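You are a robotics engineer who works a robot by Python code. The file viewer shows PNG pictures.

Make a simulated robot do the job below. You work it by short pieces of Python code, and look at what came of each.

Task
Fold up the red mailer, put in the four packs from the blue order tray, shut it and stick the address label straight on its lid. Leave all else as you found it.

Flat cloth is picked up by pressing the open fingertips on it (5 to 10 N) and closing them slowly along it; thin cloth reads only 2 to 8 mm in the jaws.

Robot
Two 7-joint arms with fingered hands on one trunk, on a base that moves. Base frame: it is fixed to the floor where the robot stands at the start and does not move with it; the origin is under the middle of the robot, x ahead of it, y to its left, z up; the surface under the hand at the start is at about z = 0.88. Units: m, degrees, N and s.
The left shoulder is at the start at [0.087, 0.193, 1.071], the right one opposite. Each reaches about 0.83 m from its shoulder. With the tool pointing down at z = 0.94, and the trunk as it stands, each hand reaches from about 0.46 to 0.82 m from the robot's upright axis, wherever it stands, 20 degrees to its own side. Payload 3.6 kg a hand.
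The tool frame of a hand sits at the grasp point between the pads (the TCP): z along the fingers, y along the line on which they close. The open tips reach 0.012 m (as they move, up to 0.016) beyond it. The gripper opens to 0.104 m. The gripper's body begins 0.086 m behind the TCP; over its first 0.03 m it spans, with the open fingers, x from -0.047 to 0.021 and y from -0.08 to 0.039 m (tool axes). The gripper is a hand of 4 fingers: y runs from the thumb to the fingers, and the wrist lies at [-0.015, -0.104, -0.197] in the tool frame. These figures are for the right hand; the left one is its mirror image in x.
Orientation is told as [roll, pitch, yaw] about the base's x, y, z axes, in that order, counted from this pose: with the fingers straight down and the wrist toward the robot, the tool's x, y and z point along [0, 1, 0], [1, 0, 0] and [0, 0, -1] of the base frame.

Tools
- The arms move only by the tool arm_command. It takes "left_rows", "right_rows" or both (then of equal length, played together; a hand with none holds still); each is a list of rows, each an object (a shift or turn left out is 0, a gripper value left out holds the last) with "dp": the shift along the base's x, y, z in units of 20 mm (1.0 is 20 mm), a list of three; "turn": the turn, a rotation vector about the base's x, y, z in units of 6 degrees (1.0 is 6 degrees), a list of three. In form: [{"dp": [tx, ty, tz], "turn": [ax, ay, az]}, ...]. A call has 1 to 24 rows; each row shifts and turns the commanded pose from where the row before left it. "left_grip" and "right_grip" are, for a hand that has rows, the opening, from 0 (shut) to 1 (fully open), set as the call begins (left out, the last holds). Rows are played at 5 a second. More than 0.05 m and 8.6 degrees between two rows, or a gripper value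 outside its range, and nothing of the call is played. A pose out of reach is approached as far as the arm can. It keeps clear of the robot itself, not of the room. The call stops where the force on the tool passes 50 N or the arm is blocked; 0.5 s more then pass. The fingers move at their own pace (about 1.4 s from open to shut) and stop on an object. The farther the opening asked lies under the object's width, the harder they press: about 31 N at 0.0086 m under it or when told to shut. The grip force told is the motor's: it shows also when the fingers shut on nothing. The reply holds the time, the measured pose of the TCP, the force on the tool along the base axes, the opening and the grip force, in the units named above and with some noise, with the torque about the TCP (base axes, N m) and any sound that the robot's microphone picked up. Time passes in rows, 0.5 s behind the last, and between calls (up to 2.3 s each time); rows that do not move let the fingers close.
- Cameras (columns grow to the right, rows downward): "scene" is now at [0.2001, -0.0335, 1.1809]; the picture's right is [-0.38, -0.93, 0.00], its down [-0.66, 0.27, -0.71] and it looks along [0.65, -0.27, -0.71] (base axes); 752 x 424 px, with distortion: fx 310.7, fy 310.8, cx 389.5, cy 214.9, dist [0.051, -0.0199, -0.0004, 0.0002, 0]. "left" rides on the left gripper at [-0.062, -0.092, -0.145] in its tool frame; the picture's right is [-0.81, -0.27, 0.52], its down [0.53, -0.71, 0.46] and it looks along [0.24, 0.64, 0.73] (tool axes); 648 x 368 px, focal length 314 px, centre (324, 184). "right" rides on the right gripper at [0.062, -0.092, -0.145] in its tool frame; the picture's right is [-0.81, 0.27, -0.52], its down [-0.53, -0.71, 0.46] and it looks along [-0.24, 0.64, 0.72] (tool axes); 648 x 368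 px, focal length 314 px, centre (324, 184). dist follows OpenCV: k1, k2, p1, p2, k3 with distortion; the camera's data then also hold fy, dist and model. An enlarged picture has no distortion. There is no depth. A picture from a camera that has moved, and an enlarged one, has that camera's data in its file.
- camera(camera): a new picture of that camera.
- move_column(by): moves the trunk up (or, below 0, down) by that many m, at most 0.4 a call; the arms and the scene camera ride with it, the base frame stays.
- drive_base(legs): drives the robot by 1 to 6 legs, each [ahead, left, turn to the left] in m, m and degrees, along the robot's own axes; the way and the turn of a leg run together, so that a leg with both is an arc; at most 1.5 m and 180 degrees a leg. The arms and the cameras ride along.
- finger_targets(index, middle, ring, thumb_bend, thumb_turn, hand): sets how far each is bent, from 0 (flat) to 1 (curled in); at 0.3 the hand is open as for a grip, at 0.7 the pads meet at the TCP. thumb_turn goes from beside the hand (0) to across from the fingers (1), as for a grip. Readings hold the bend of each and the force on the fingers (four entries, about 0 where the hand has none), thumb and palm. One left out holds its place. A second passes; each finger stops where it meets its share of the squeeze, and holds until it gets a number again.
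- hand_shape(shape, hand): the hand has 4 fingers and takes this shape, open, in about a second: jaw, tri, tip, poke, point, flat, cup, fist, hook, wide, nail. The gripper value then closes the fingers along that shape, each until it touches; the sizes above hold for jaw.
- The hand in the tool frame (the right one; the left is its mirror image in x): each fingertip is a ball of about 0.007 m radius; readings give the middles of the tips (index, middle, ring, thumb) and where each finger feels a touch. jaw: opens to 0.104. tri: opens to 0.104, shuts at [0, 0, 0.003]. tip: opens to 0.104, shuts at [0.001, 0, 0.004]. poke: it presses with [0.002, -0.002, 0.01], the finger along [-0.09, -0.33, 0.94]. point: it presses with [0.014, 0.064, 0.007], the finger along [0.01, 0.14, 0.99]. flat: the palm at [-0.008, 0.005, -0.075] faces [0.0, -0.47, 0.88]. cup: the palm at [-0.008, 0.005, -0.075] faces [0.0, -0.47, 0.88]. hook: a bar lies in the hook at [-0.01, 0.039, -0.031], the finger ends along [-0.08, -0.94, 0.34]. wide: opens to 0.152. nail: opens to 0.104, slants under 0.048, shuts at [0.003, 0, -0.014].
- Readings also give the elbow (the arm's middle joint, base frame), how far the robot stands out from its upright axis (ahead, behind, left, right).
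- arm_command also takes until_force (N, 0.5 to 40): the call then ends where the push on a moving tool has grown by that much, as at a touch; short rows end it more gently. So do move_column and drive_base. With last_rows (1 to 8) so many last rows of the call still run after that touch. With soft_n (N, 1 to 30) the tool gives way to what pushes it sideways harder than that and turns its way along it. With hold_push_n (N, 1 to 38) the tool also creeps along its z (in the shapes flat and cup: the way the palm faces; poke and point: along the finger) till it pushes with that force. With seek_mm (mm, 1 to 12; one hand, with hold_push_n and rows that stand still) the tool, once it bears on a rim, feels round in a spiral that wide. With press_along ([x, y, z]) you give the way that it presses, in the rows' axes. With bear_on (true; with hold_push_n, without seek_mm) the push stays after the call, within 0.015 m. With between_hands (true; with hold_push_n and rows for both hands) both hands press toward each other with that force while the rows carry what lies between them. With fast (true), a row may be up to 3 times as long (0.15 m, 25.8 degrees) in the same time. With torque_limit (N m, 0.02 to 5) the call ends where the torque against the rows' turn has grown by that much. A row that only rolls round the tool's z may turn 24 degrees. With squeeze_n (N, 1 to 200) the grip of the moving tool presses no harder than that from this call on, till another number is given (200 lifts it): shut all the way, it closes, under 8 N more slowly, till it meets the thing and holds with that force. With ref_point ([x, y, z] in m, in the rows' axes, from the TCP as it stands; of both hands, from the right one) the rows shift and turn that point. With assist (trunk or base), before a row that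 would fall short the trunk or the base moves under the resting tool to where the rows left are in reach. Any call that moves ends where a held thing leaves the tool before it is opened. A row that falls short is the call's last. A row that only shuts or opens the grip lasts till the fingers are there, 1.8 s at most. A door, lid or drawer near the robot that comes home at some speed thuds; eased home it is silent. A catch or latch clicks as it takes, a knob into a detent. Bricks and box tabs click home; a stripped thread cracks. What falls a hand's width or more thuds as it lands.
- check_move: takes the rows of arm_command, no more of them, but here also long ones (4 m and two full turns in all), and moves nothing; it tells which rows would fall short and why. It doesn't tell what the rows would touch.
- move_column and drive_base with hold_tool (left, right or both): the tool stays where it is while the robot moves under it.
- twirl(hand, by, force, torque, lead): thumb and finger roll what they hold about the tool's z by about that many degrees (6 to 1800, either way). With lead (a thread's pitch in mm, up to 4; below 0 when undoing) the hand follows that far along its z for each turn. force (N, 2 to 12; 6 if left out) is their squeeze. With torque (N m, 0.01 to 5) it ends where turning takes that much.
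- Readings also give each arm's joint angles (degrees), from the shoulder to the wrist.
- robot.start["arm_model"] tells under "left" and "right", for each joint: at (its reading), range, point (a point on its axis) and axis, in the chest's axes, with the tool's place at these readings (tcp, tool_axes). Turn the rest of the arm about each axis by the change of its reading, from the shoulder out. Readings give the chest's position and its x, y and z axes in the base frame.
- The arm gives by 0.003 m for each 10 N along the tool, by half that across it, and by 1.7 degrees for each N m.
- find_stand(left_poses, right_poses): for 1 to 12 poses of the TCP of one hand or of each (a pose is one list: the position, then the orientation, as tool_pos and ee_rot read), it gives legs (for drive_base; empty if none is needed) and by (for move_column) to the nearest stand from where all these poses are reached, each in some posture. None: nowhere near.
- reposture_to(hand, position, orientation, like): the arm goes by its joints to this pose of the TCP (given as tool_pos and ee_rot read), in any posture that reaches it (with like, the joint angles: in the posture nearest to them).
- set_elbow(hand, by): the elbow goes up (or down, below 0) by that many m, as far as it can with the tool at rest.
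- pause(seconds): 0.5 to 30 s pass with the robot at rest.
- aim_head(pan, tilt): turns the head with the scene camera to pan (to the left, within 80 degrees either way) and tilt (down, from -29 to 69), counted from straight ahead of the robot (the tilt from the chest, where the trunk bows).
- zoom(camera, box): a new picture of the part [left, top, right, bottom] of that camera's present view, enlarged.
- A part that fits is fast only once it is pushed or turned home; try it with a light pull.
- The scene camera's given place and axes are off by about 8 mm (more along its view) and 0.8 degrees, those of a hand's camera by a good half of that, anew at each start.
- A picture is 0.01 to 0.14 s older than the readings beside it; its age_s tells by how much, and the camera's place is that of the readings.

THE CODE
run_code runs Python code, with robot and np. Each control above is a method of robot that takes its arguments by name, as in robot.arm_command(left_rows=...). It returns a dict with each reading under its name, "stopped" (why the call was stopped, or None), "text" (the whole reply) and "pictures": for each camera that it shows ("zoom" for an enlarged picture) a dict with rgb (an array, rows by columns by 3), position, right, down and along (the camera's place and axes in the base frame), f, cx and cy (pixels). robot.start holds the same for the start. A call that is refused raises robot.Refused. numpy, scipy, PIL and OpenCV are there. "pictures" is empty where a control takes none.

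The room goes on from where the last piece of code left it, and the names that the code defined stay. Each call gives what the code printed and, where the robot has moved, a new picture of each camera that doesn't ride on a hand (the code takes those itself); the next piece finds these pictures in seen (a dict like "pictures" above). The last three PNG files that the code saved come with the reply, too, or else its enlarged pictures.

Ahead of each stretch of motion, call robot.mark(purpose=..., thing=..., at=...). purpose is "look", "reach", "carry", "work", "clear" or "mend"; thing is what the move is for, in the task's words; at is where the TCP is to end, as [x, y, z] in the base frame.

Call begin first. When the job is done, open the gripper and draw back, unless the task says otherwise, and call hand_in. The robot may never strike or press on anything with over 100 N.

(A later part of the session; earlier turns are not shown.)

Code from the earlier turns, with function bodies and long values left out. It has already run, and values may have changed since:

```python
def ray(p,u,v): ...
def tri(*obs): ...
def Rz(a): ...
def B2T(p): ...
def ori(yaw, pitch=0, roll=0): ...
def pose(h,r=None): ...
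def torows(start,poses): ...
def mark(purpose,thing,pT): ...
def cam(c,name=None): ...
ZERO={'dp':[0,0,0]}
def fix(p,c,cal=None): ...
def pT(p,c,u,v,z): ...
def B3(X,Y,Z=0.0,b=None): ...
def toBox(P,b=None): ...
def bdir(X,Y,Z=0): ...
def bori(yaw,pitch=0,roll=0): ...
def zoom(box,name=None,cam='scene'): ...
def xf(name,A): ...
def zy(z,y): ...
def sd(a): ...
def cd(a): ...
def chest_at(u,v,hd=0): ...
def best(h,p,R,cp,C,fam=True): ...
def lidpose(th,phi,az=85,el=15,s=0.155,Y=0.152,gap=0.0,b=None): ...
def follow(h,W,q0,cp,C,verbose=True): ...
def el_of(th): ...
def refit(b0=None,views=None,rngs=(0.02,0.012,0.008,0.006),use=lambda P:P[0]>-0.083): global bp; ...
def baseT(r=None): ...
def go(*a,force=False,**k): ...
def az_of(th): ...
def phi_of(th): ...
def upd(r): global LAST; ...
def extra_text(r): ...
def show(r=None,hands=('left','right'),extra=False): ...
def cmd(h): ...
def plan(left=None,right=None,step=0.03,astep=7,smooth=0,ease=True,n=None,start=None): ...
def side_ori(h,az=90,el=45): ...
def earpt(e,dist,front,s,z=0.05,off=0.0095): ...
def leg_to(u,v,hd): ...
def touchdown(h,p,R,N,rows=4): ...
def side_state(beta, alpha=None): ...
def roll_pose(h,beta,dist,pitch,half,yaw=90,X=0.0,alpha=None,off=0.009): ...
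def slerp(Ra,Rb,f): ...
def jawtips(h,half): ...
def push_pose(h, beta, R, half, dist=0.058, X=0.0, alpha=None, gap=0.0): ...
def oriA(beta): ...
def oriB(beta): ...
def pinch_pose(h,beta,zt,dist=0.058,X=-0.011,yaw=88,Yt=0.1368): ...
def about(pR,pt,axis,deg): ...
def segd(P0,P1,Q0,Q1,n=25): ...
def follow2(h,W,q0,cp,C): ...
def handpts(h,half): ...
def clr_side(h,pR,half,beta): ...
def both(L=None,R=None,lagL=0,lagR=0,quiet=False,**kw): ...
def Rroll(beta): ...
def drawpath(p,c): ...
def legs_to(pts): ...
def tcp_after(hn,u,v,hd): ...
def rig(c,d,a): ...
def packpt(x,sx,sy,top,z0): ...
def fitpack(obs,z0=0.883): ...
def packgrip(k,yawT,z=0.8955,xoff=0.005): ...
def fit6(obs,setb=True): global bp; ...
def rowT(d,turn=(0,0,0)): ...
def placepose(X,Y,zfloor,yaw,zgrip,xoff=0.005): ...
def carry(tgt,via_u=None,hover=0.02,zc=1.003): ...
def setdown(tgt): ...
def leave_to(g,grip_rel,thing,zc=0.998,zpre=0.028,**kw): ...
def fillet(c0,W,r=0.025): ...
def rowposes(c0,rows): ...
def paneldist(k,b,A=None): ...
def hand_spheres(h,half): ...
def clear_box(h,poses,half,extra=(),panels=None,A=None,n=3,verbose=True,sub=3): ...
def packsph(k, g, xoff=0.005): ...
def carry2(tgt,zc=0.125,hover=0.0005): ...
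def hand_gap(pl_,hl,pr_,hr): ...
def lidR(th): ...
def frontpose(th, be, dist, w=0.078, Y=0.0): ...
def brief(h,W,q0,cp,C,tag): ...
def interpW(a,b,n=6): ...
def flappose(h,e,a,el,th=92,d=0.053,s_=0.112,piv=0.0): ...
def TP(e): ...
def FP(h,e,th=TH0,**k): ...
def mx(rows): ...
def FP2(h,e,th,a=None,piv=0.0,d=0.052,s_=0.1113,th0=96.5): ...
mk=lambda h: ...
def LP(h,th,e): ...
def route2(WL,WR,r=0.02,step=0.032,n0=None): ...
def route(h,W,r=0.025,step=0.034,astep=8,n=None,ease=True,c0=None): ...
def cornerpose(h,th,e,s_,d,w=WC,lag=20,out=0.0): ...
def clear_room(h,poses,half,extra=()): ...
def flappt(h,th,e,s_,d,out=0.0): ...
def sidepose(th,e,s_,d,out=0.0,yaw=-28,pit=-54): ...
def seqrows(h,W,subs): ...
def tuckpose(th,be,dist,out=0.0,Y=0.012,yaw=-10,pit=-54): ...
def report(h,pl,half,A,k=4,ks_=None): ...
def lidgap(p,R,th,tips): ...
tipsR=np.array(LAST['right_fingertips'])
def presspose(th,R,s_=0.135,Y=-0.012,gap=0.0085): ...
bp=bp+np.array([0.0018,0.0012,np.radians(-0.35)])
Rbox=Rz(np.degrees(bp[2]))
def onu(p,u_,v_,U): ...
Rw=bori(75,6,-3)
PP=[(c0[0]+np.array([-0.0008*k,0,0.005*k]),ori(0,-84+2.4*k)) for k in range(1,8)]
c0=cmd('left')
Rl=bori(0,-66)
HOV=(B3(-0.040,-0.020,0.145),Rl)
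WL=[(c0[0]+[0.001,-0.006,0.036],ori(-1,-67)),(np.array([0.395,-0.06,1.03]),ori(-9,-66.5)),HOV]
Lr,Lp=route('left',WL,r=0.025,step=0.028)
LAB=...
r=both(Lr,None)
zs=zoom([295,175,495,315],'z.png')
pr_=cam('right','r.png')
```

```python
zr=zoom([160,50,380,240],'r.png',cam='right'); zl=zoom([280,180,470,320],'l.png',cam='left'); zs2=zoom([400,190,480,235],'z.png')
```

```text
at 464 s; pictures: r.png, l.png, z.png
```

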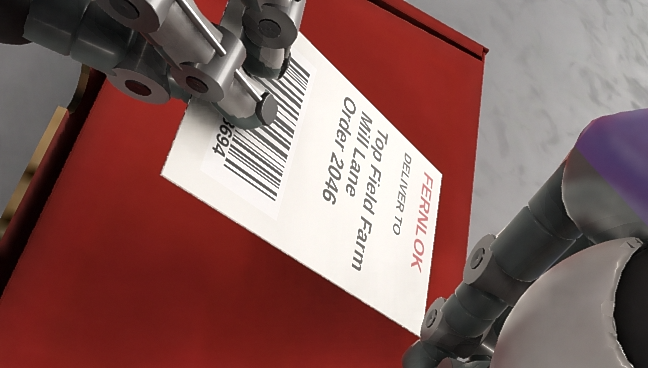

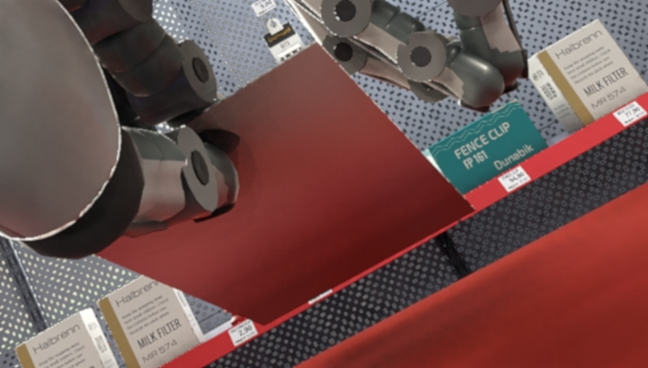

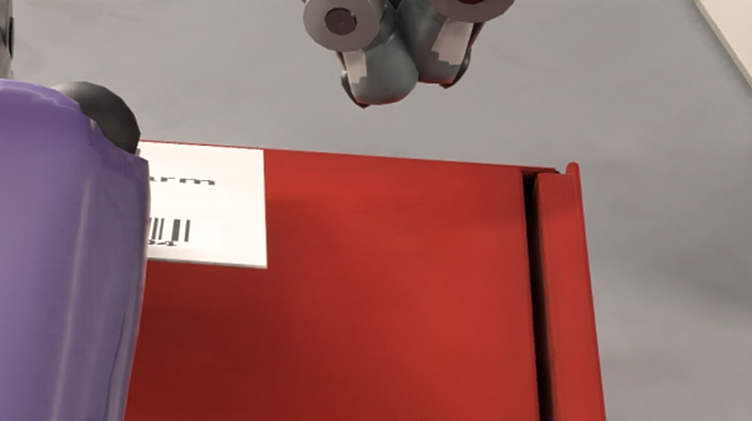

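```python
fr,fl3,fs3=fix(zr,'right'),fix(zl,'left'),fix(zs2,'scene')
for nm,ob in (('NR',((fr,161,175),(fl3,318,42),(fs3,267,268))),('FR',((fr,421,338),(fl3,474,211),(fs3,264,150))),('FL',((fr,441,175),(fl3,263,324)))):
    X,e=tri(*ob); print(nm,toBox(B2T(X)).round(4),e); X,e=tri(*ob[:2]); print('   hands',toBox(B2T(X)).round(4),e)
za=zoom([30,225,130,310],'r.png',cam='right'); zb=zoom([280,280,370,340],'r2.png',cam='right'); zc2=zoom([300,50,380,110],'r3.png',cam='right')
```

```text
NR [-0.0507 -0.0605  0.1488] [0.0014, 0.0013, 0.0017]
   hands [-0.0511 -0.0594  0.1479] [0.0008, 0.0008]
FR [ 0.0532 -0.0602  0.1008] [0.0009, 0.0014, 0.0021]
   hands [ 0.0536 -0.059   0.1   ] [0.0, 0.0]
FL [0.0527 0.0163 0.1009] [0.0007, 0.0007]
   hands [0.0527 0.0163 0.1009] [0.0007, 0.0007]
at 464 s; pictures: r.png, r2.png, r3.png
```

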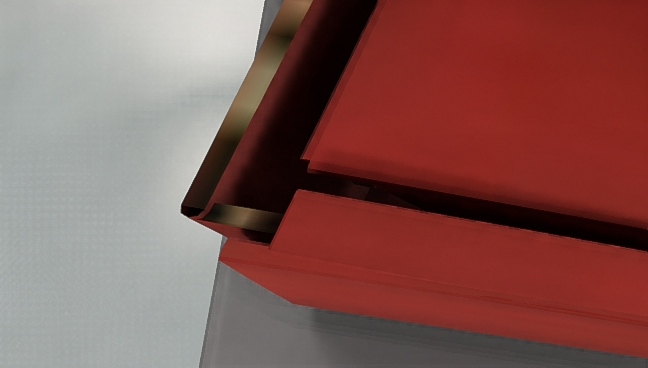

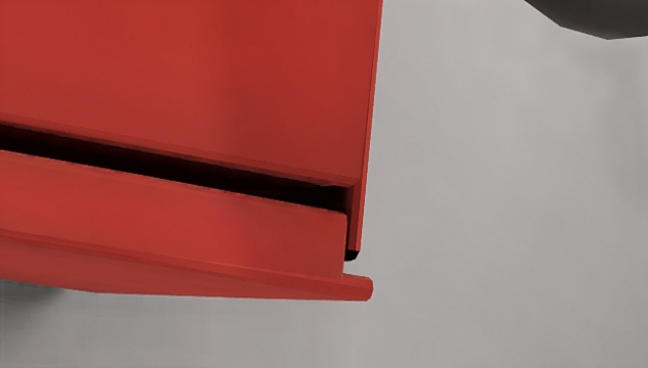

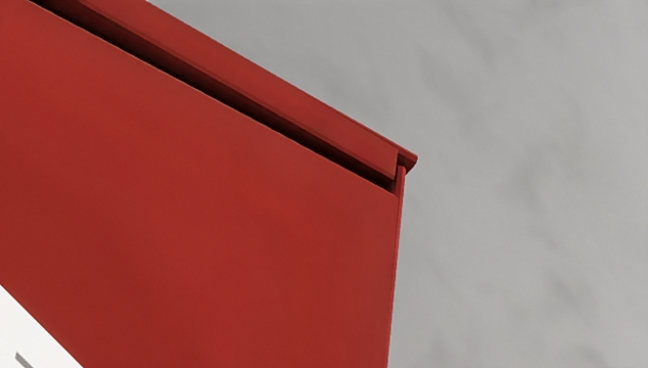

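```python
a=toBox(pT(za,'right',301,158,0.88+0.0805)); b=toBox(pT(zb,'right',364,187,0.88+0.0843)); c=toBox(pT(zc2,'right',401,196,0.88+0.0843)); d=toBox(pT(pr_,'right',199,3,0.88+0.0805))
print('FR',a.round(4),'BR',b.round(4),'BL',c.round(4),'FL',d.round(4))
print('yaw right edge',np.degrees(np.arctan2(b[1]-a[1],b[0]-a[0])).round(2),'back edge',(-np.degrees(np.arctan2(c[0]-b[0],c[1]-b[1]))).round(2),'centre',((a+b+c+d)/4).round(4))
# the same from the head camera
s1_=toBox(pT(zs2,'scene',522,168,0.88+0.0843)); s2_=toBox(pT(zs,'scene',210,76,0.88+0.0843)); s3_=toBox(pT(zs,'scene',571,283,0.88+0.0805)); s4_=toBox(pT(zs,'scene',138,247,0.88+0.0805))
print('scene BR',s1_.round(4),'BL',s2_.round(4),'FR',s3_.round(4),'FL',s4_.round(4))
print('scene back edge',(-np.degrees(np.arctan2(s2_[0]-s1_[0],s2_[1]-s1_[1]))).round(2),'front edge',(-np.degrees(np.arctan2(s4_[0]-s3_[0],s4_[1]-s3_[1]))).round(2))
# label edges from the right camera alone, on the fitted plane
def onplane(p,u_,v_,P0,n):
    o,d_=ray(p,u_,v_); o=toBox(B2T(o)); d_=Rbox.T@B2T(d_); return o+d_*((P0-o)@n)/(d_@n)
Rbox=Rz(np.degrees(bp[2])); NR_,FR_,FL_=np.array([-0.0511,-0.0594,0.1479]),np.array([0.0536,-0.059,0.1]),np.array([0.0527,0.0163,0.1009]); nl=np.cross(FR_-NR_,FL_-FR_); nl/=np.linalg.norm(nl)
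q=[onplane(fr,u_,v_,FR_,nl) for u_,v_ in ((161,175),(421,338),(441,175),(300,32))]; print(np.round(q,4))
print('label yaw: right',np.degrees(np.arctan2(q[1][1]-q[0][1],q[1][0]-q[0][0])).round(2),'left',np.degrees(np.arctan2(q[2][1]-q[3][1],q[2][0]-q[3][0])).round(2),'far',(-np.degrees(np.arctan2(q[2][0]-q[1][0],q[2][1]-q[1][1]))).round(2))
```

```text
FR [-0.0807 -0.1143  0.0805] BR [ 0.0804 -0.1144  0.0843] BL [0.0792 0.1161 0.0843] FL [-0.0815  0.1114  0.0805]
yaw right edge -0.07 back edge 0.31 centre [-0.0006 -0.0003  0.0824]
scene BR [ 0.0782 -0.1164  0.0843] BL [0.0768 0.1144 0.0843] FR [-0.0818 -0.1163  0.0805] FL [-0.0839  0.1125  0.0805]
scene back edge 0.36 front edge 0.54
[[-0.0513 -0.0586  0.148 ]
 [ 0.0536 -0.059   0.1   ]
 [ 0.0527  0.0171  0.1009]
 [-0.0274  0.0182  0.1376]]
label yaw: right -0.2 left -0.83 far 0.64
at 464 s; pictures: none, as the robot has not moved
```

```python
c0=cmd('left'); pm=toBox(pose('left')[0]); print(toBox(c0[0]).round(4),pm.round(4))
rel=pm-np.array([0.053,pm[1],0.1005]); rr_=np.hypot(rel[0],rel[2]); a0=np.degrees(np.arctan2(rel[2],-rel[0]))
Etg=np.array([0.057,pm[1]+0.001,0.0840]); off=toBox(c0[0])-pm
Wb=[pm+[0.003,0.001,-0.005],pm+[0.004,0.001,-0.011]]+[Etg+rr_*np.array([-cd(a),0,sd(a)]) for a in np.linspace(a0,a0-10,6)]
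PL=[(B3(*(w+off)),c0[1]) for w in Wb]; Lr=torows(c0,PL); print(mx(Lr),np.round(Wb[-1],4))
PIN=(B3(0.050,-0.023,0.104),Rw)
Rr,Rp=route('right',[(B3(0.049,-0.035,0.128),Rw),PIN],r=0.02,n=len(Lr)); print(mx(Rr),toBox(PIN[0]+Rw@tipsR[0]).round(4))
print([hand_gap(a,0.008,b,0.008)[0] for a,b in zip(PL,Rp[1:])])
r=both(Lr,Rr)
zr=zoom([160,90,420,280],'r.png',cam='right'); zl=cam('left','l.png'); zs=zoom([295,175,495,315],'z.png')
```

```text
[-0.0405 -0.0216  0.1477] [-0.0405 -0.0216  0.1477]
(np.float64(0.006), np.float64(0.0)) [-0.0433 -0.0206  0.1142]
(np.float64(0.011), np.float64(0.1)) [ 0.0452 -0.0181  0.0993]
[np.float64(0.065), np.float64(0.062), np.float64(0.062), np.float64(0.063), np.float64(0.064), np.float64(0.067), np.float64(0.066), np.float64(0.067)]
t 465.6
  left T [ 0.4075 -0.1777  0.9914] box [-0.0432 -0.0203  0.1114] rpy [  0.4 -65.9 -14.8] F [0.2 0.4 0.7] w 0.0 jaw ff [7.8, 0.9, 1.0, 0.0, 9.3, 0.0] q [63, 24, -70, 107, -58, -64, 88] 
     touch(box) [[-0.04, -0.028, 0.107], [-0.04, -0.009, 0.108], [-0.044, 0.007, 0.108], [-0.043, -0.022, 0.108]]
  right T [ 0.4963 -0.2038  0.9832] box [ 0.0493 -0.0235  0.1032] rpy [-3.1  6.1 60.6] F [ 0.5  0.3 -0.3] w 0.0 jaw ff [0.1, 0.0, 0.0, 0.0, 0.0, 0.0] q [108, 8, -64, 38, 84, -74, -45] 
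  * stops so far 1, the hardest at 54 N
at 466 s; pictures: scene, r.png, l.png, z.png
```

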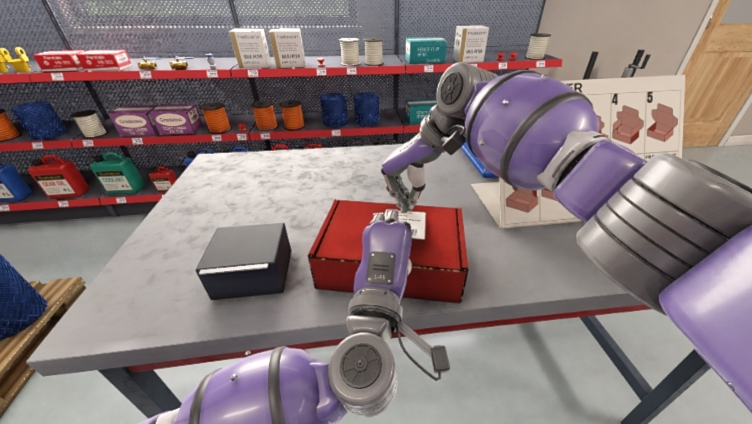

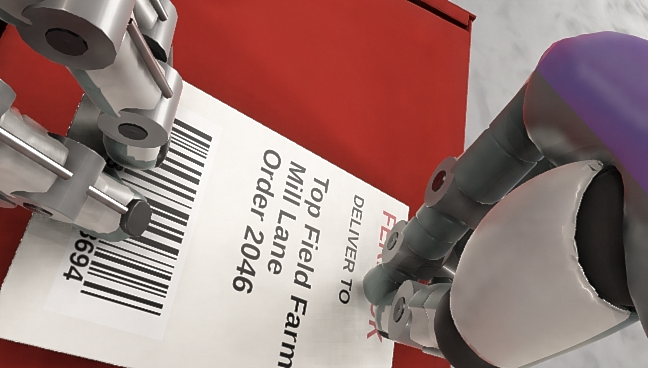

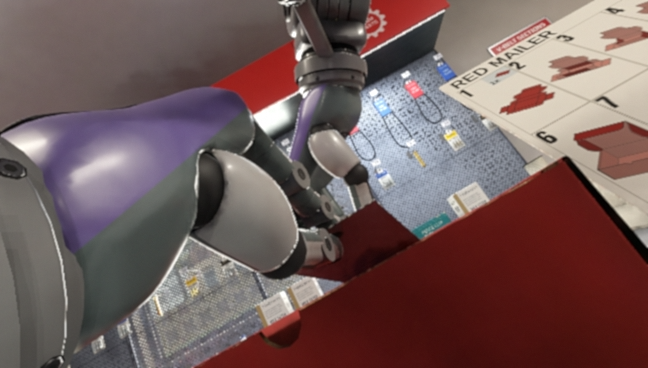

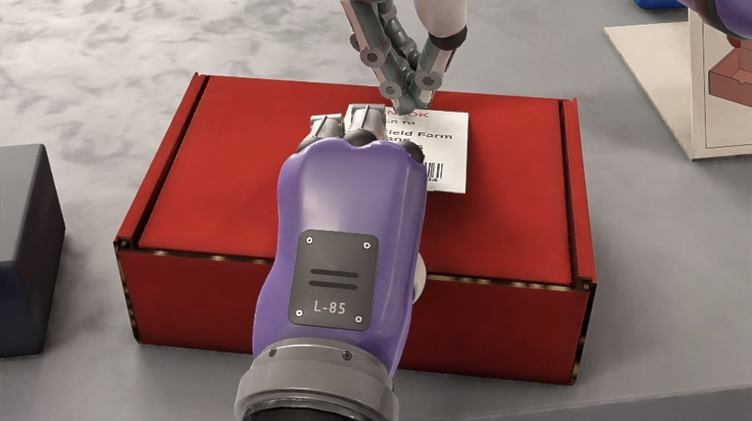

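```python
zt=zoom([365,200,445,245],'z.png')
a=toBox(pT(zs,'scene',349,104,0.88+0.0843)); b=toBox(pT(zs,'scene',468,112,0.88+0.0843)); print('scene FL',a.round(4),'FR',b.round(4),'yaw',(-np.degrees(np.arctan2(a[0]-b[0],a[1]-b[1]))).round(2))
a=toBox(pT(zr,'right',408,207,0.88+0.0843)); b=toBox(pT(zr,'right',392,365,0.88+0.0843)); print('right FL',a.round(4),'far edge',b.round(4),'yaw',(-np.degrees(np.arctan2(a[0]-b[0],a[1]-b[1]))).round(2))
assert abs(a[0]-0.057)<0.006 and abs(a[1]-0.018)<0.006
mark('work','address label (pin its far end)',B3(0.05,-0.023,0.098))
r=upd(robot.arm_command(right_rows=[ZERO]*5,hold_push_n=3,bear_on=True)); show(r,extra=True)
zr=zoom([160,90,420,280],'r.png',cam='right')
```

```text
scene FL [0.0562 0.0173 0.0843] FR [ 0.0568 -0.0589  0.0843] yaw 0.49
right FL [0.0568 0.019  0.0843] far edge [ 0.0573 -0.0381  0.0843] yaw 0.57
t 466.8
  left T [ 0.4074 -0.1778  0.9916] box [-0.0433 -0.0204  0.1116] rpy [  0.4 -65.9 -14.8] F [ 0.2 -0.2 -0.2] w 0.0 jaw ff [7.6, 0.9, 0.8, 0.1, 9.3, 0.0] q [63, 24, -70, 107, -58, -64, 88] 
     touch(box) [[-0.04, -0.028, 0.108], [-0.04, -0.01, 0.107], [-0.044, 0.007, 0.108], [-0.042, -0.021, 0.108]]
     bend [0.7, 0.71, 0.71, 0.69, 1.0] tips [[-0.0074, 0.0023, 0.0051], [0.0116, 0.0046, 0.003], [0.0262, 0.0029, -0.0003], [-0.0009, -0.0093, 0.0032]]
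  right T [ 0.4959 -0.2044  0.9808] box [ 0.0491 -0.0242  0.1008] rpy [-3.1  6.  60.6] F [0.  0.  2.9] w 0.0 jaw ff [0.0, 0.1, 0.1, 0.0, 0.0, 0.1] q [108, 8, -64, 38, 84, -73, -45] BEARS
     bend [0.7, 0.71, 0.71, 0.71, 1.0] tips [[0.0063, 0.003, 0.004], [-0.0109, 0.0019, 0.0022], [-0.0276, 0.0045, -0.0001], [-0.0011, -0.0037, 0.0017]]
  * stops so far 1, the hardest at 54 N
at 467 s; pictures: scene, z.png, r.png
```

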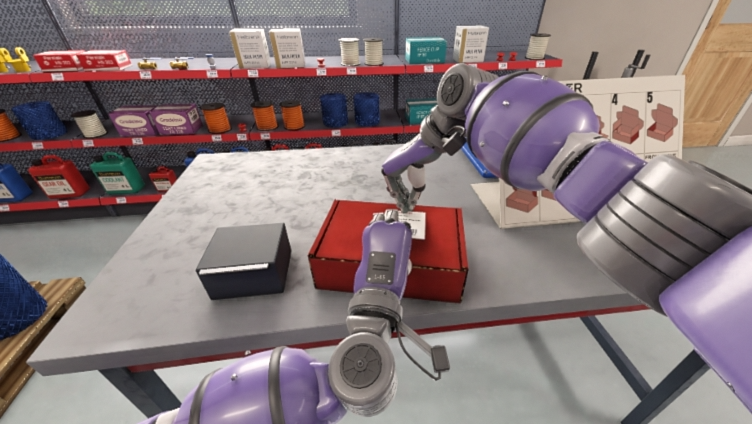

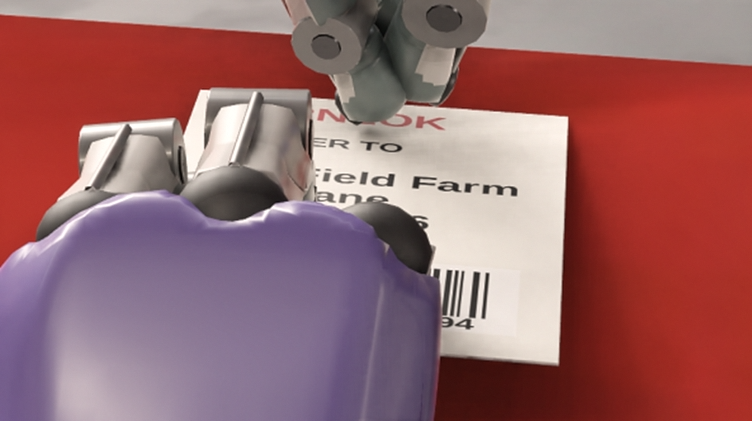

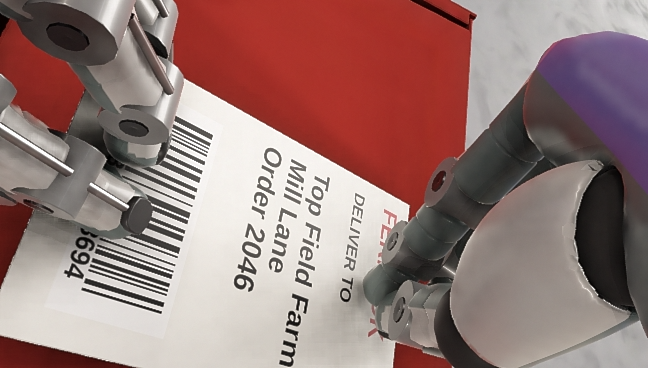

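```python
c0=cmd('left')
Lr=[ZERO]+[rowT(bdir(dx,0,dz)) for dx,dz in ((-0.004,0.001),(-0.007,0.001),(-0.009,0.0),(-0.012,0.0),(-0.014,0.002),(-0.012,0.003))]
mark('clear','address label',c0[0]+bdir(-0.058,0,0.007))
r=both(Lr,None,left_grip=0.14)
zr=zoom([130,90,420,320],'r.png',cam='right'); zs=zoom([295,175,495,315],'z.png')
```

```text
t 469.7
  left T [ 0.3535 -0.162   0.9997] box [-0.0993 -0.0186  0.1197] rpy [  0.5 -65.8 -14.9] F [-0.2 -0.5 -0.1] w 0.0144 jaw ff [0.1, 0.0, 0.1, 0.1, 0.1, 0.0] q [59, 27, -73, 119, -60, -70, 83] 
  right T [ 0.4957 -0.2053  0.9762] box [ 0.0492 -0.0251  0.0962] rpy [-3.1  6.1 60.6] F [-0.3 -0.3  1.3] w 0.0 jaw ff [0.0, 0.1, 0.0, 0.0, 0.1, 0.1] q [107, 8, -64, 38, 84, -73, -45] BEARS
  * stops so far 1, the hardest at 54 N
at 470 s; pictures: scene, r.png, z.png
```

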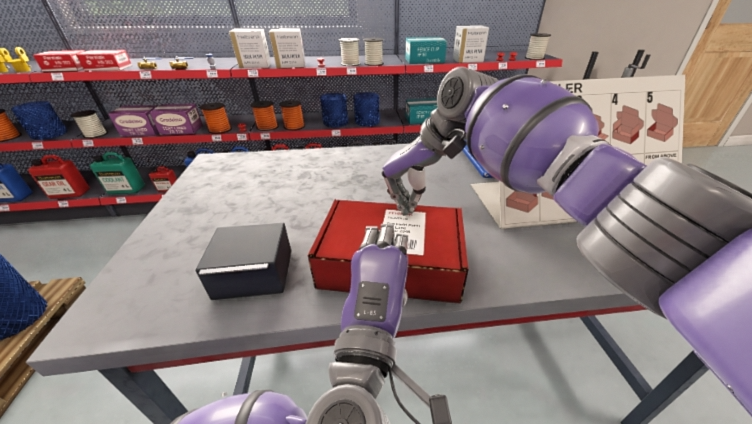

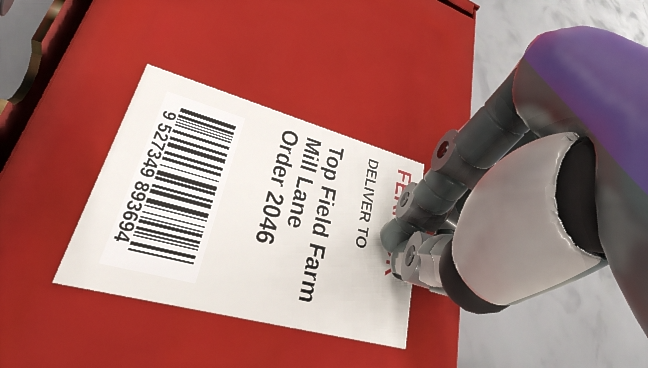

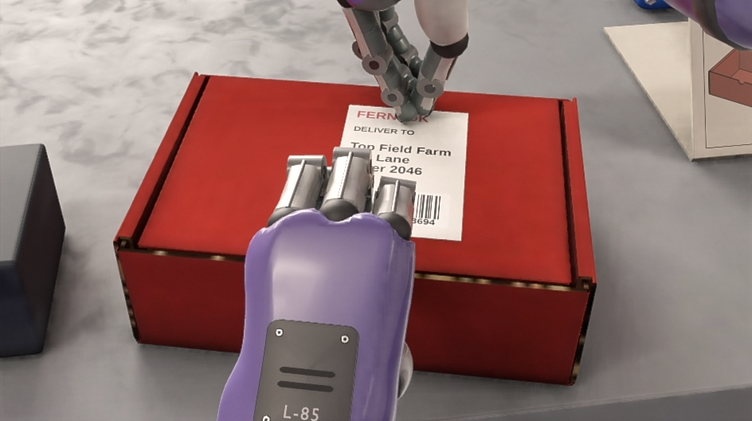

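```python
def lidz(X): return 0.88+0.0848-(0.082-X)*0.024
def labelpose(p,c,pts):
    Q=[]
    for uv in pts:
        q=toBox(pT(p,c,*uv,0.88+0.083)); q=toBox(pT(p,c,*uv,lidz(q[0])+0.0005)); Q.append(q)
    Q=np.array(Q); NR,NL,FL,FR=Q; print(Q.round(4))
    print(' centre',Q.mean(0).round(4),'yaw long',np.degrees(np.arctan2((FL+FR-NL-NR)[1],(FL+FR-NL-NR)[0])).round(2),'short',(-np.degrees(np.arctan2((FL+NL-FR-NR)[0],(FL+NL-FR-NR)[1]))).round(2))
labelpose(zr,'right',[(52,283),(148,65),(425,165),(405,349)])
c0=cmd('left')
WL=[(np.array([0.338,-0.10,1.012]),ori(-12,-70)),(np.array([0.335,0.045,1.012]),ori(-6,-76))]
Lr,Lp=route('left',WL,r=0.03,step=0.03); print(len(Lr),mx(Lr))
clear_box('left',Lp,0.045); clear_room('left',Lp,0.045)
mark('clear','address label',WL[-1][0])
r=both(Lr,None,left_grip=0.7)
```

```text
[[-0.0577 -0.0585  0.0819]
 [-0.0574  0.0167  0.082 ]
 [ 0.0563  0.0173  0.0847]
 [ 0.0557 -0.0584  0.0847]]
 centre [-0.0008 -0.0207  0.0833] yaw long 0.18 short -0.34
8 (np.float64(0.03), np.float64(2.2))
 clear: 1:F/thb 23 2:F/thb 32 3:F/thb 43 4:F/thb 53 5:F/thb 60 6:F/thb 67 7:F/thb 77 8:F/thb 91
 room left {'disp': (0.072, 8.0, 'thb'), 'label': (0.044, 8.0, 'thb'), 'table': (0.07, 0.0, 'thb'), 'card': (0.258, 0.0, 'i')}
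t 471.8
  left T [0.3338 0.0465 1.0114] box [-0.1703  0.1785  0.1314] rpy [ -0.5 -76.2  -5.8] F [0.4 0.6 0.1] w 0.0745 jaw ff [0.1, 0.1, 0.1, 0.0, 0.0, 0.0] q [46, 61, -68, 130, -77, -76, 109] 
  right T [ 0.4956 -0.2052  0.9761] box [ 0.049  -0.025   0.0961] rpy [-3.   6.1 60.5] F [0.5 0.7 2.5] w 0.0 jaw ff [0.0, 0.0, 0.0, 0.1, 0.1, 0.0] q [107, 8, -64, 38, 84, -73, -45] BEARS
  * stops so far 1, the hardest at 54 N
at 472 s; pictures: scene
```

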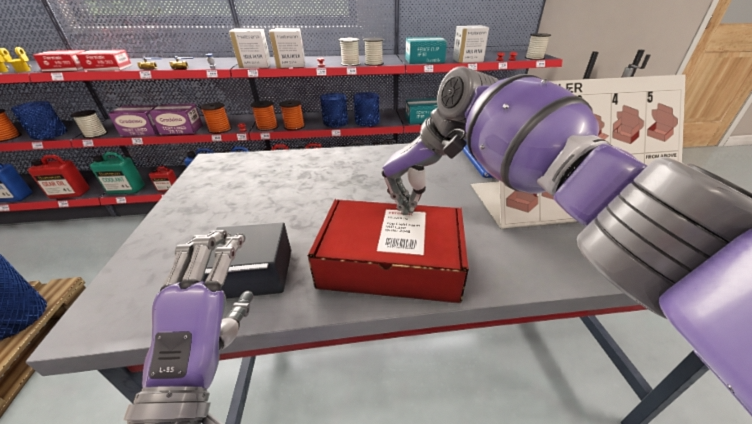

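```python
mark('work','address label (rub it down)',B3(-0.042,-0.025,0.094))
r=upd(robot.arm_command(right_rows=[ZERO]*3+[rowT(bdir(-0.005,0,0))]*2,hold_push_n=7,press_along=[0,0,-1],bear_on=True)); show(r,hands=['right'],extra=True)
zr=zoom([130,90,420,320],'r.png',cam='right'); zs=zoom([295,175,495,315],'z.png')
```

```text
t 473.2
  right T [ 0.4874 -0.2024  0.9754] box [ 0.0404 -0.0244  0.0954] rpy [-3.1  5.9 60.5] F [ 2.1 -1.2  6.9] w 0.0 jaw ff [0.0, 0.1, 0.0, 0.0, 0.0, 0.0] q [106, 11, -64, 45, 83, -73, -41] BEARS
     bend [0.7, 0.71, 0.71, 0.71, 1.0] tips [[0.0063, 0.003, 0.004], [-0.0109, 0.0019, 0.0022], [-0.0276, 0.0045, -0.0001], [-0.0011, -0.0037, 0.0017]]
  * stops so far 1, the hardest at 54 N
at 473 s; pictures: scene, r.png, z.png
```

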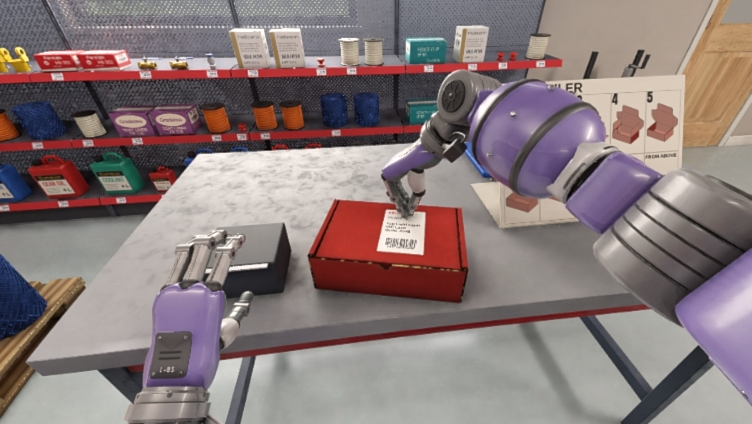

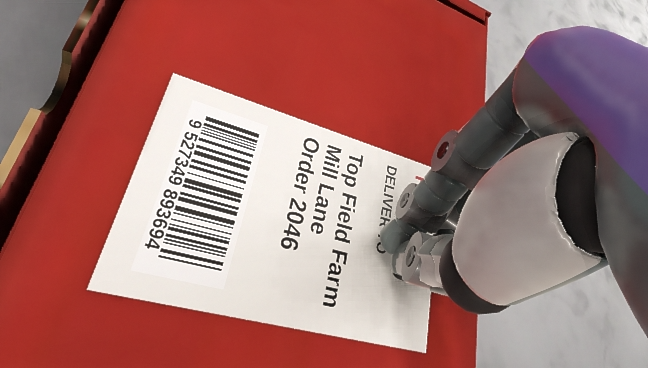

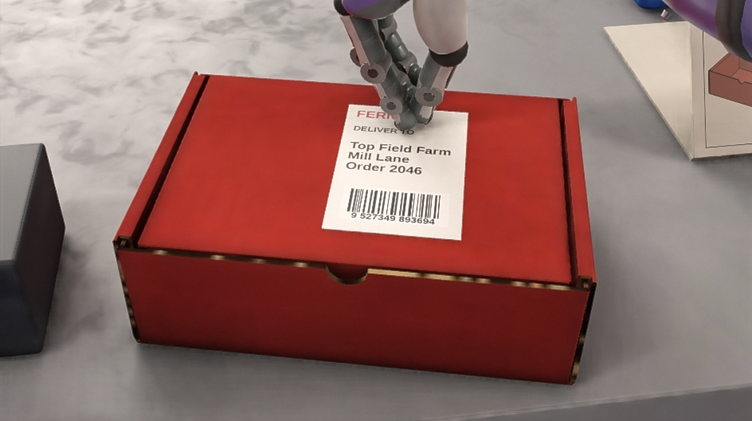

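```python
c0=cmd('right'); b0=toBox(pose('right')[0]); offc=np.array([-0.004,0.007])
pts=[(-0.045,-0.020),(-0.045,0.005),(0.045,0.005),(0.045,-0.046),(-0.045,-0.046)]
W=[(c0[0]+bdir(x-offc[0]-b0[0],y-offc[1]-b0[1],0.024*(x-offc[0]-b0[0])),c0[1]) for x,y in pts]
Rr,Rp=route('right',W,r=0.008,n=24,ease=False); print(len(Rr),mx(Rr)); print(np.round([toBox(p)[:2]+offc for p,_ in Rp],3).tolist())
print(robot.check_move(right_rows=Rr)['text'][:40])
mark('work','address label (rub it down)',W[-1][0])
r=upd(robot.arm_command(right_rows=Rr,hold_push_n=7,press_along=[0,0,-1])); show(r,hands=['right'])
zr=cam('right','r.png'); zs=zoom([295,175,495,315],'z.png')
```

```text
24 (np.float64(0.014), np.float64(0.0))
[[0.036, -0.018], [0.023, -0.018], [0.009, -0.019], [-0.004, -0.019], [-0.018, -0.02], [-0.031, -0.02], [-0.044, -0.017], [-0.045, -0.004], [-0.037, 0.005], [-0.023, 0.005], [-0.01, 0.005], [0.004, 0.005], [0.017, 0.005], [0.031, 0.005], [0.044, 0.002], [0.045, -0.011], [0.045, -0.025], [0.045, -0.039], [0.036, -0.046], [0.023, -0.046], [0.009, -0.046], [-0.004, -0.046], [-0.018, -0.046], [-0.031, -0.046], [-0.045, -0.046]]
every row is in reach
right fingertips a
t 478.5
  right T [ 0.4023 -0.2095  0.973 ] box [-0.0403 -0.0524  0.093 ] rpy [-3.2  5.9 60.5] F [ 0.8 -0.4  5.2] w 0.0 jaw ff [0.0, 0.0, 0.1, 0.1, 0.0, 0.1] q [96, 27, -60, 82, 77, -77, -22] 
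  * stops so far 1, the hardest at 54 N
at 478 s; pictures: scene, r.png, z.png
```

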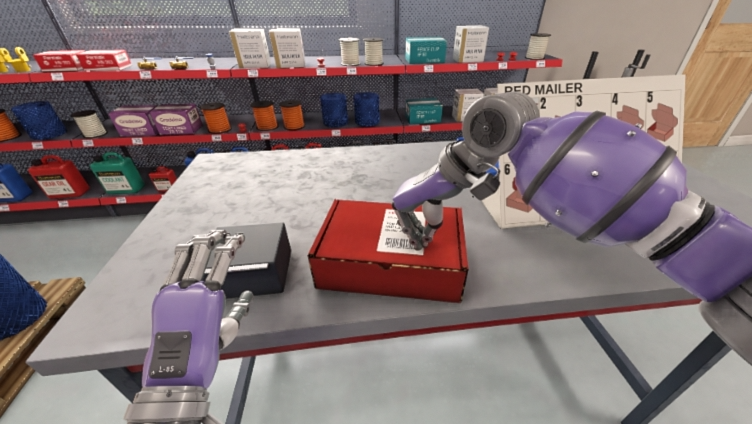

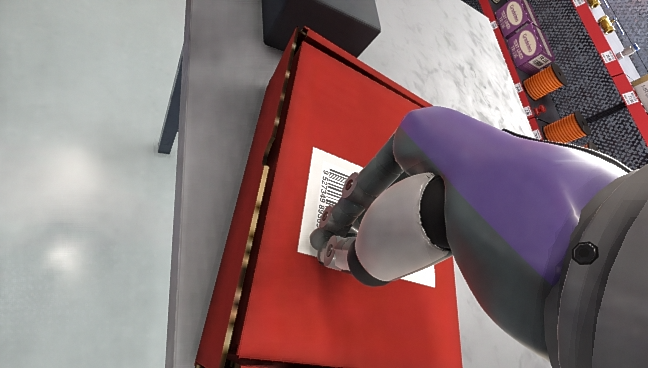

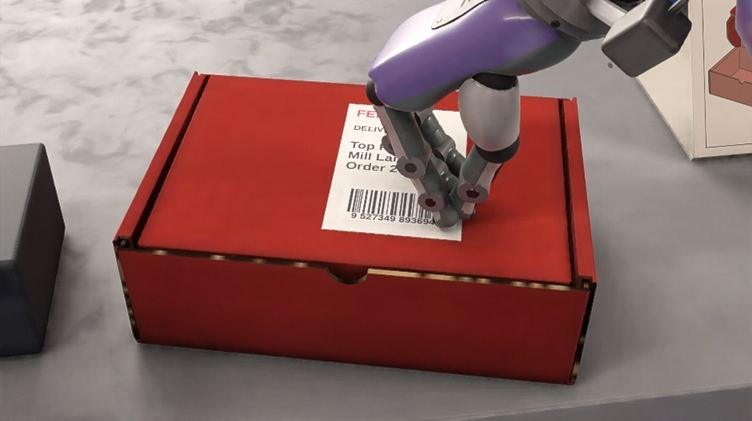

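```python
c0=cmd('right'); END=(np.array([0.335,-0.36,1.05]),ori(38,-14))
mark('clear','mailer',END[0])
r=both(None,[rowT((0,-0.001,0.012)),rowT((-0.002,-0.005,0.02))],quiet=True)
Rr,Rp=route('right',[(np.array([0.38,-0.26,1.04]),slerp(c0[1],END[1],0.35)),END],r=0.03,step=0.03); print(len(Rr),mx(Rr))
clear_box('right',Rp,0.045); clear_room('right',Rp,0.045)
r=both(None,Rr,right_grip=0.7)
zs=zoom([295,185,485,310],'z.png'); zc_=zoom([490,75,700,235],'z2.png'); pr_=cam('right','r.png')
```

```text
7 (np.float64(0.028), np.float64(5.2))
 clear: 1:lid/i 30 2:lid/i 43 3:sR/thb 59 4:lid/i 71 5:sR/i 73 6:sR/i 80 7:sR/i 92
 room right {'disp': (0.193, 0.0, 'i2'), 'label': (0.217, 0.0, 'i2'), 'table': (0.109, 0.0, 'i'), 'card': (0.18, 2.5, 'r')}
t 481.4
  left T [0.3342 0.0466 1.0116] box [-0.17    0.1787  0.1316] rpy [ -0.5 -76.1  -5.7] F [-0.3 -0.5 -0.4] w 0.0745 jaw ff [0.0, 0.0, 0.1, 0.0, 0.0, 0.0] q [46, 61, -68, 130, -77, -76, 109] 
  right T [ 0.335  -0.3625  1.0481] box [-0.0674 -0.2173  0.1681] rpy [ -0.  -13.8  37.9] F [-0.8  0.3  0.3] w 0.0724 jaw ff [0.0, 0.0, 0.0, 0.1, 0.0, 0.0] q [80, 63, -40, 108, 88, -60, -10] 
  * stops so far 1, the hardest at 54 N
at 481 s; pictures: scene, z.png, z2.png, r.png
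```

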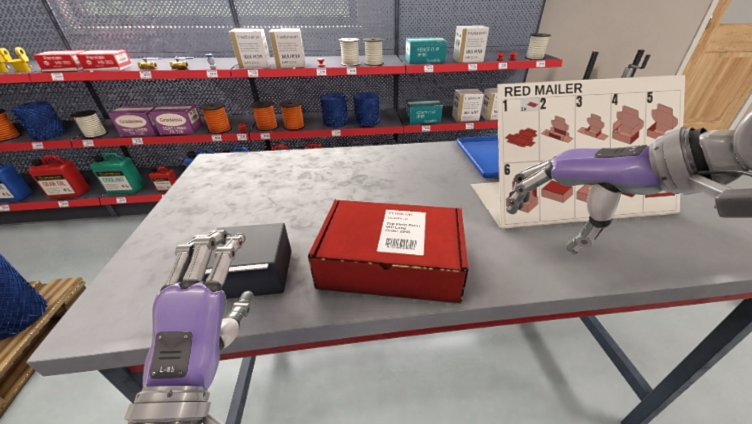

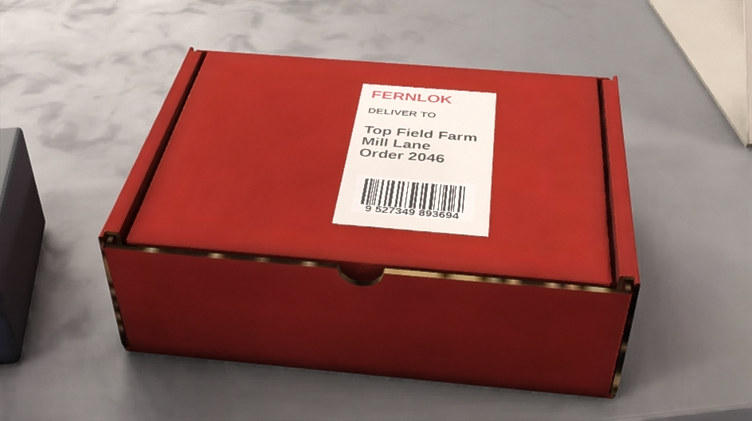

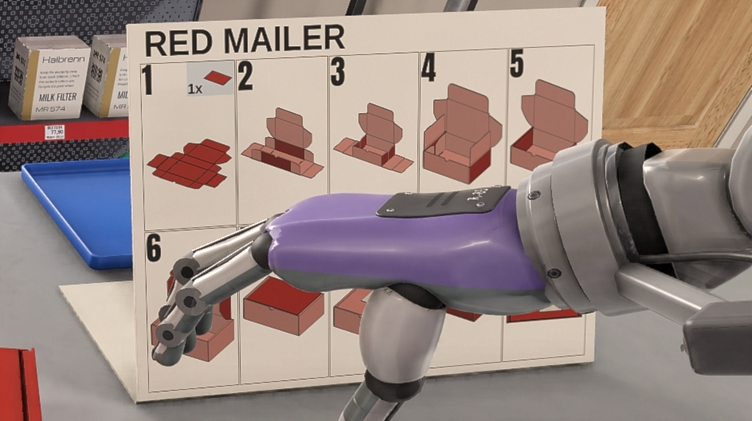

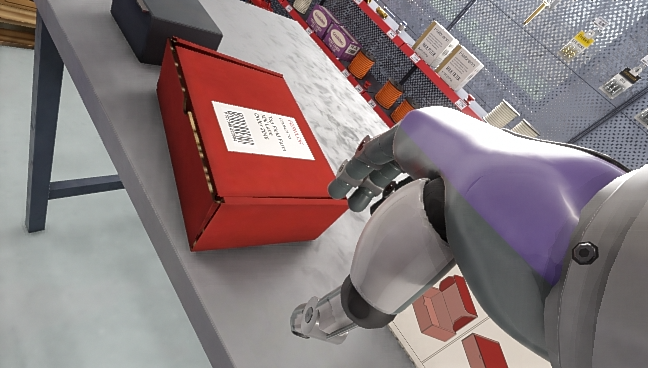

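```python
labelpose(zs,'scene',[(488,236),(333,223),(362,84),(496,93)])
L_=[toBox(pT(zs,'scene',*uv,z)) for uv,z in (((612,282),lidz(-0.078)),((126,242),lidz(-0.078)),((206,51),lidz(0.08)),((597,77),lidz(0.08)))]; print(np.round(L_,4),np.mean(L_,0).round(4))
print('lid back edge yaw',(-np.degrees(np.arctan2(L_[2][0]-L_[3][0],L_[2][1]-L_[3][1]))).round(2))
print('corner u',B3(-0.083,-0.1255,0).round(3))
zr=zoom([140,25,370,260],'r.png',cam='right'); zr2=zoom([170,170,260,255],'r2.png',cam='right'); pl_=cam('left','l.png')
```

```text
[[-0.0589 -0.0593  0.0819]
 [-0.0592  0.016   0.0819]
 [ 0.0546  0.0173  0.0847]
 [ 0.0552 -0.0592  0.0847]]
 centre [-0.0021 -0.0213  0.0833] yaw long 0.35 short 0.33
[[-0.0813 -0.1169  0.081 ]
 [-0.0836  0.1125  0.081 ]
 [ 0.0767  0.1146  0.0848]
 [ 0.0782 -0.1165  0.0848]] [-0.0025 -0.0016  0.0829]
lid back edge yaw 0.36
corner u [ 0.343 -0.27   0.88 ]
at 481 s; pictures: r.png, r2.png, l.png
```

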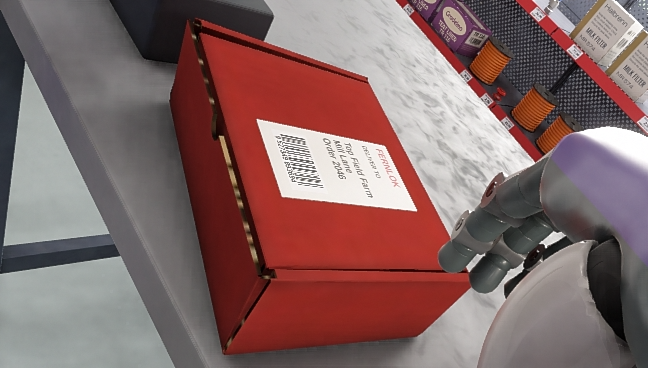

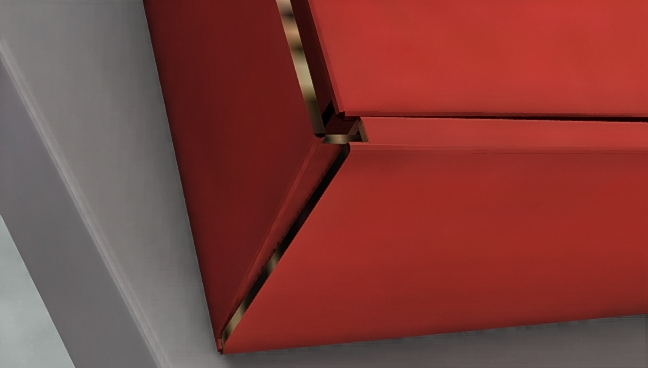

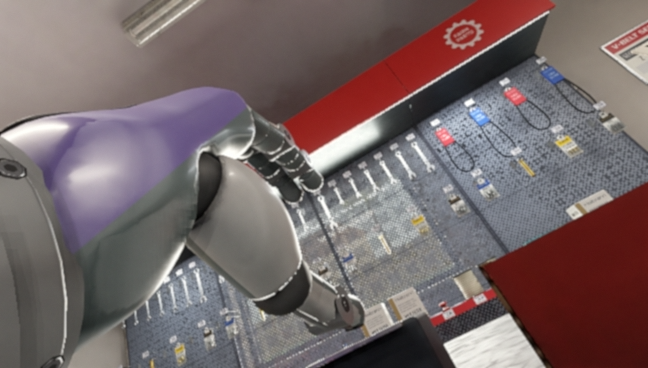

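Request:
hand_in()

```text
Handed in.
```

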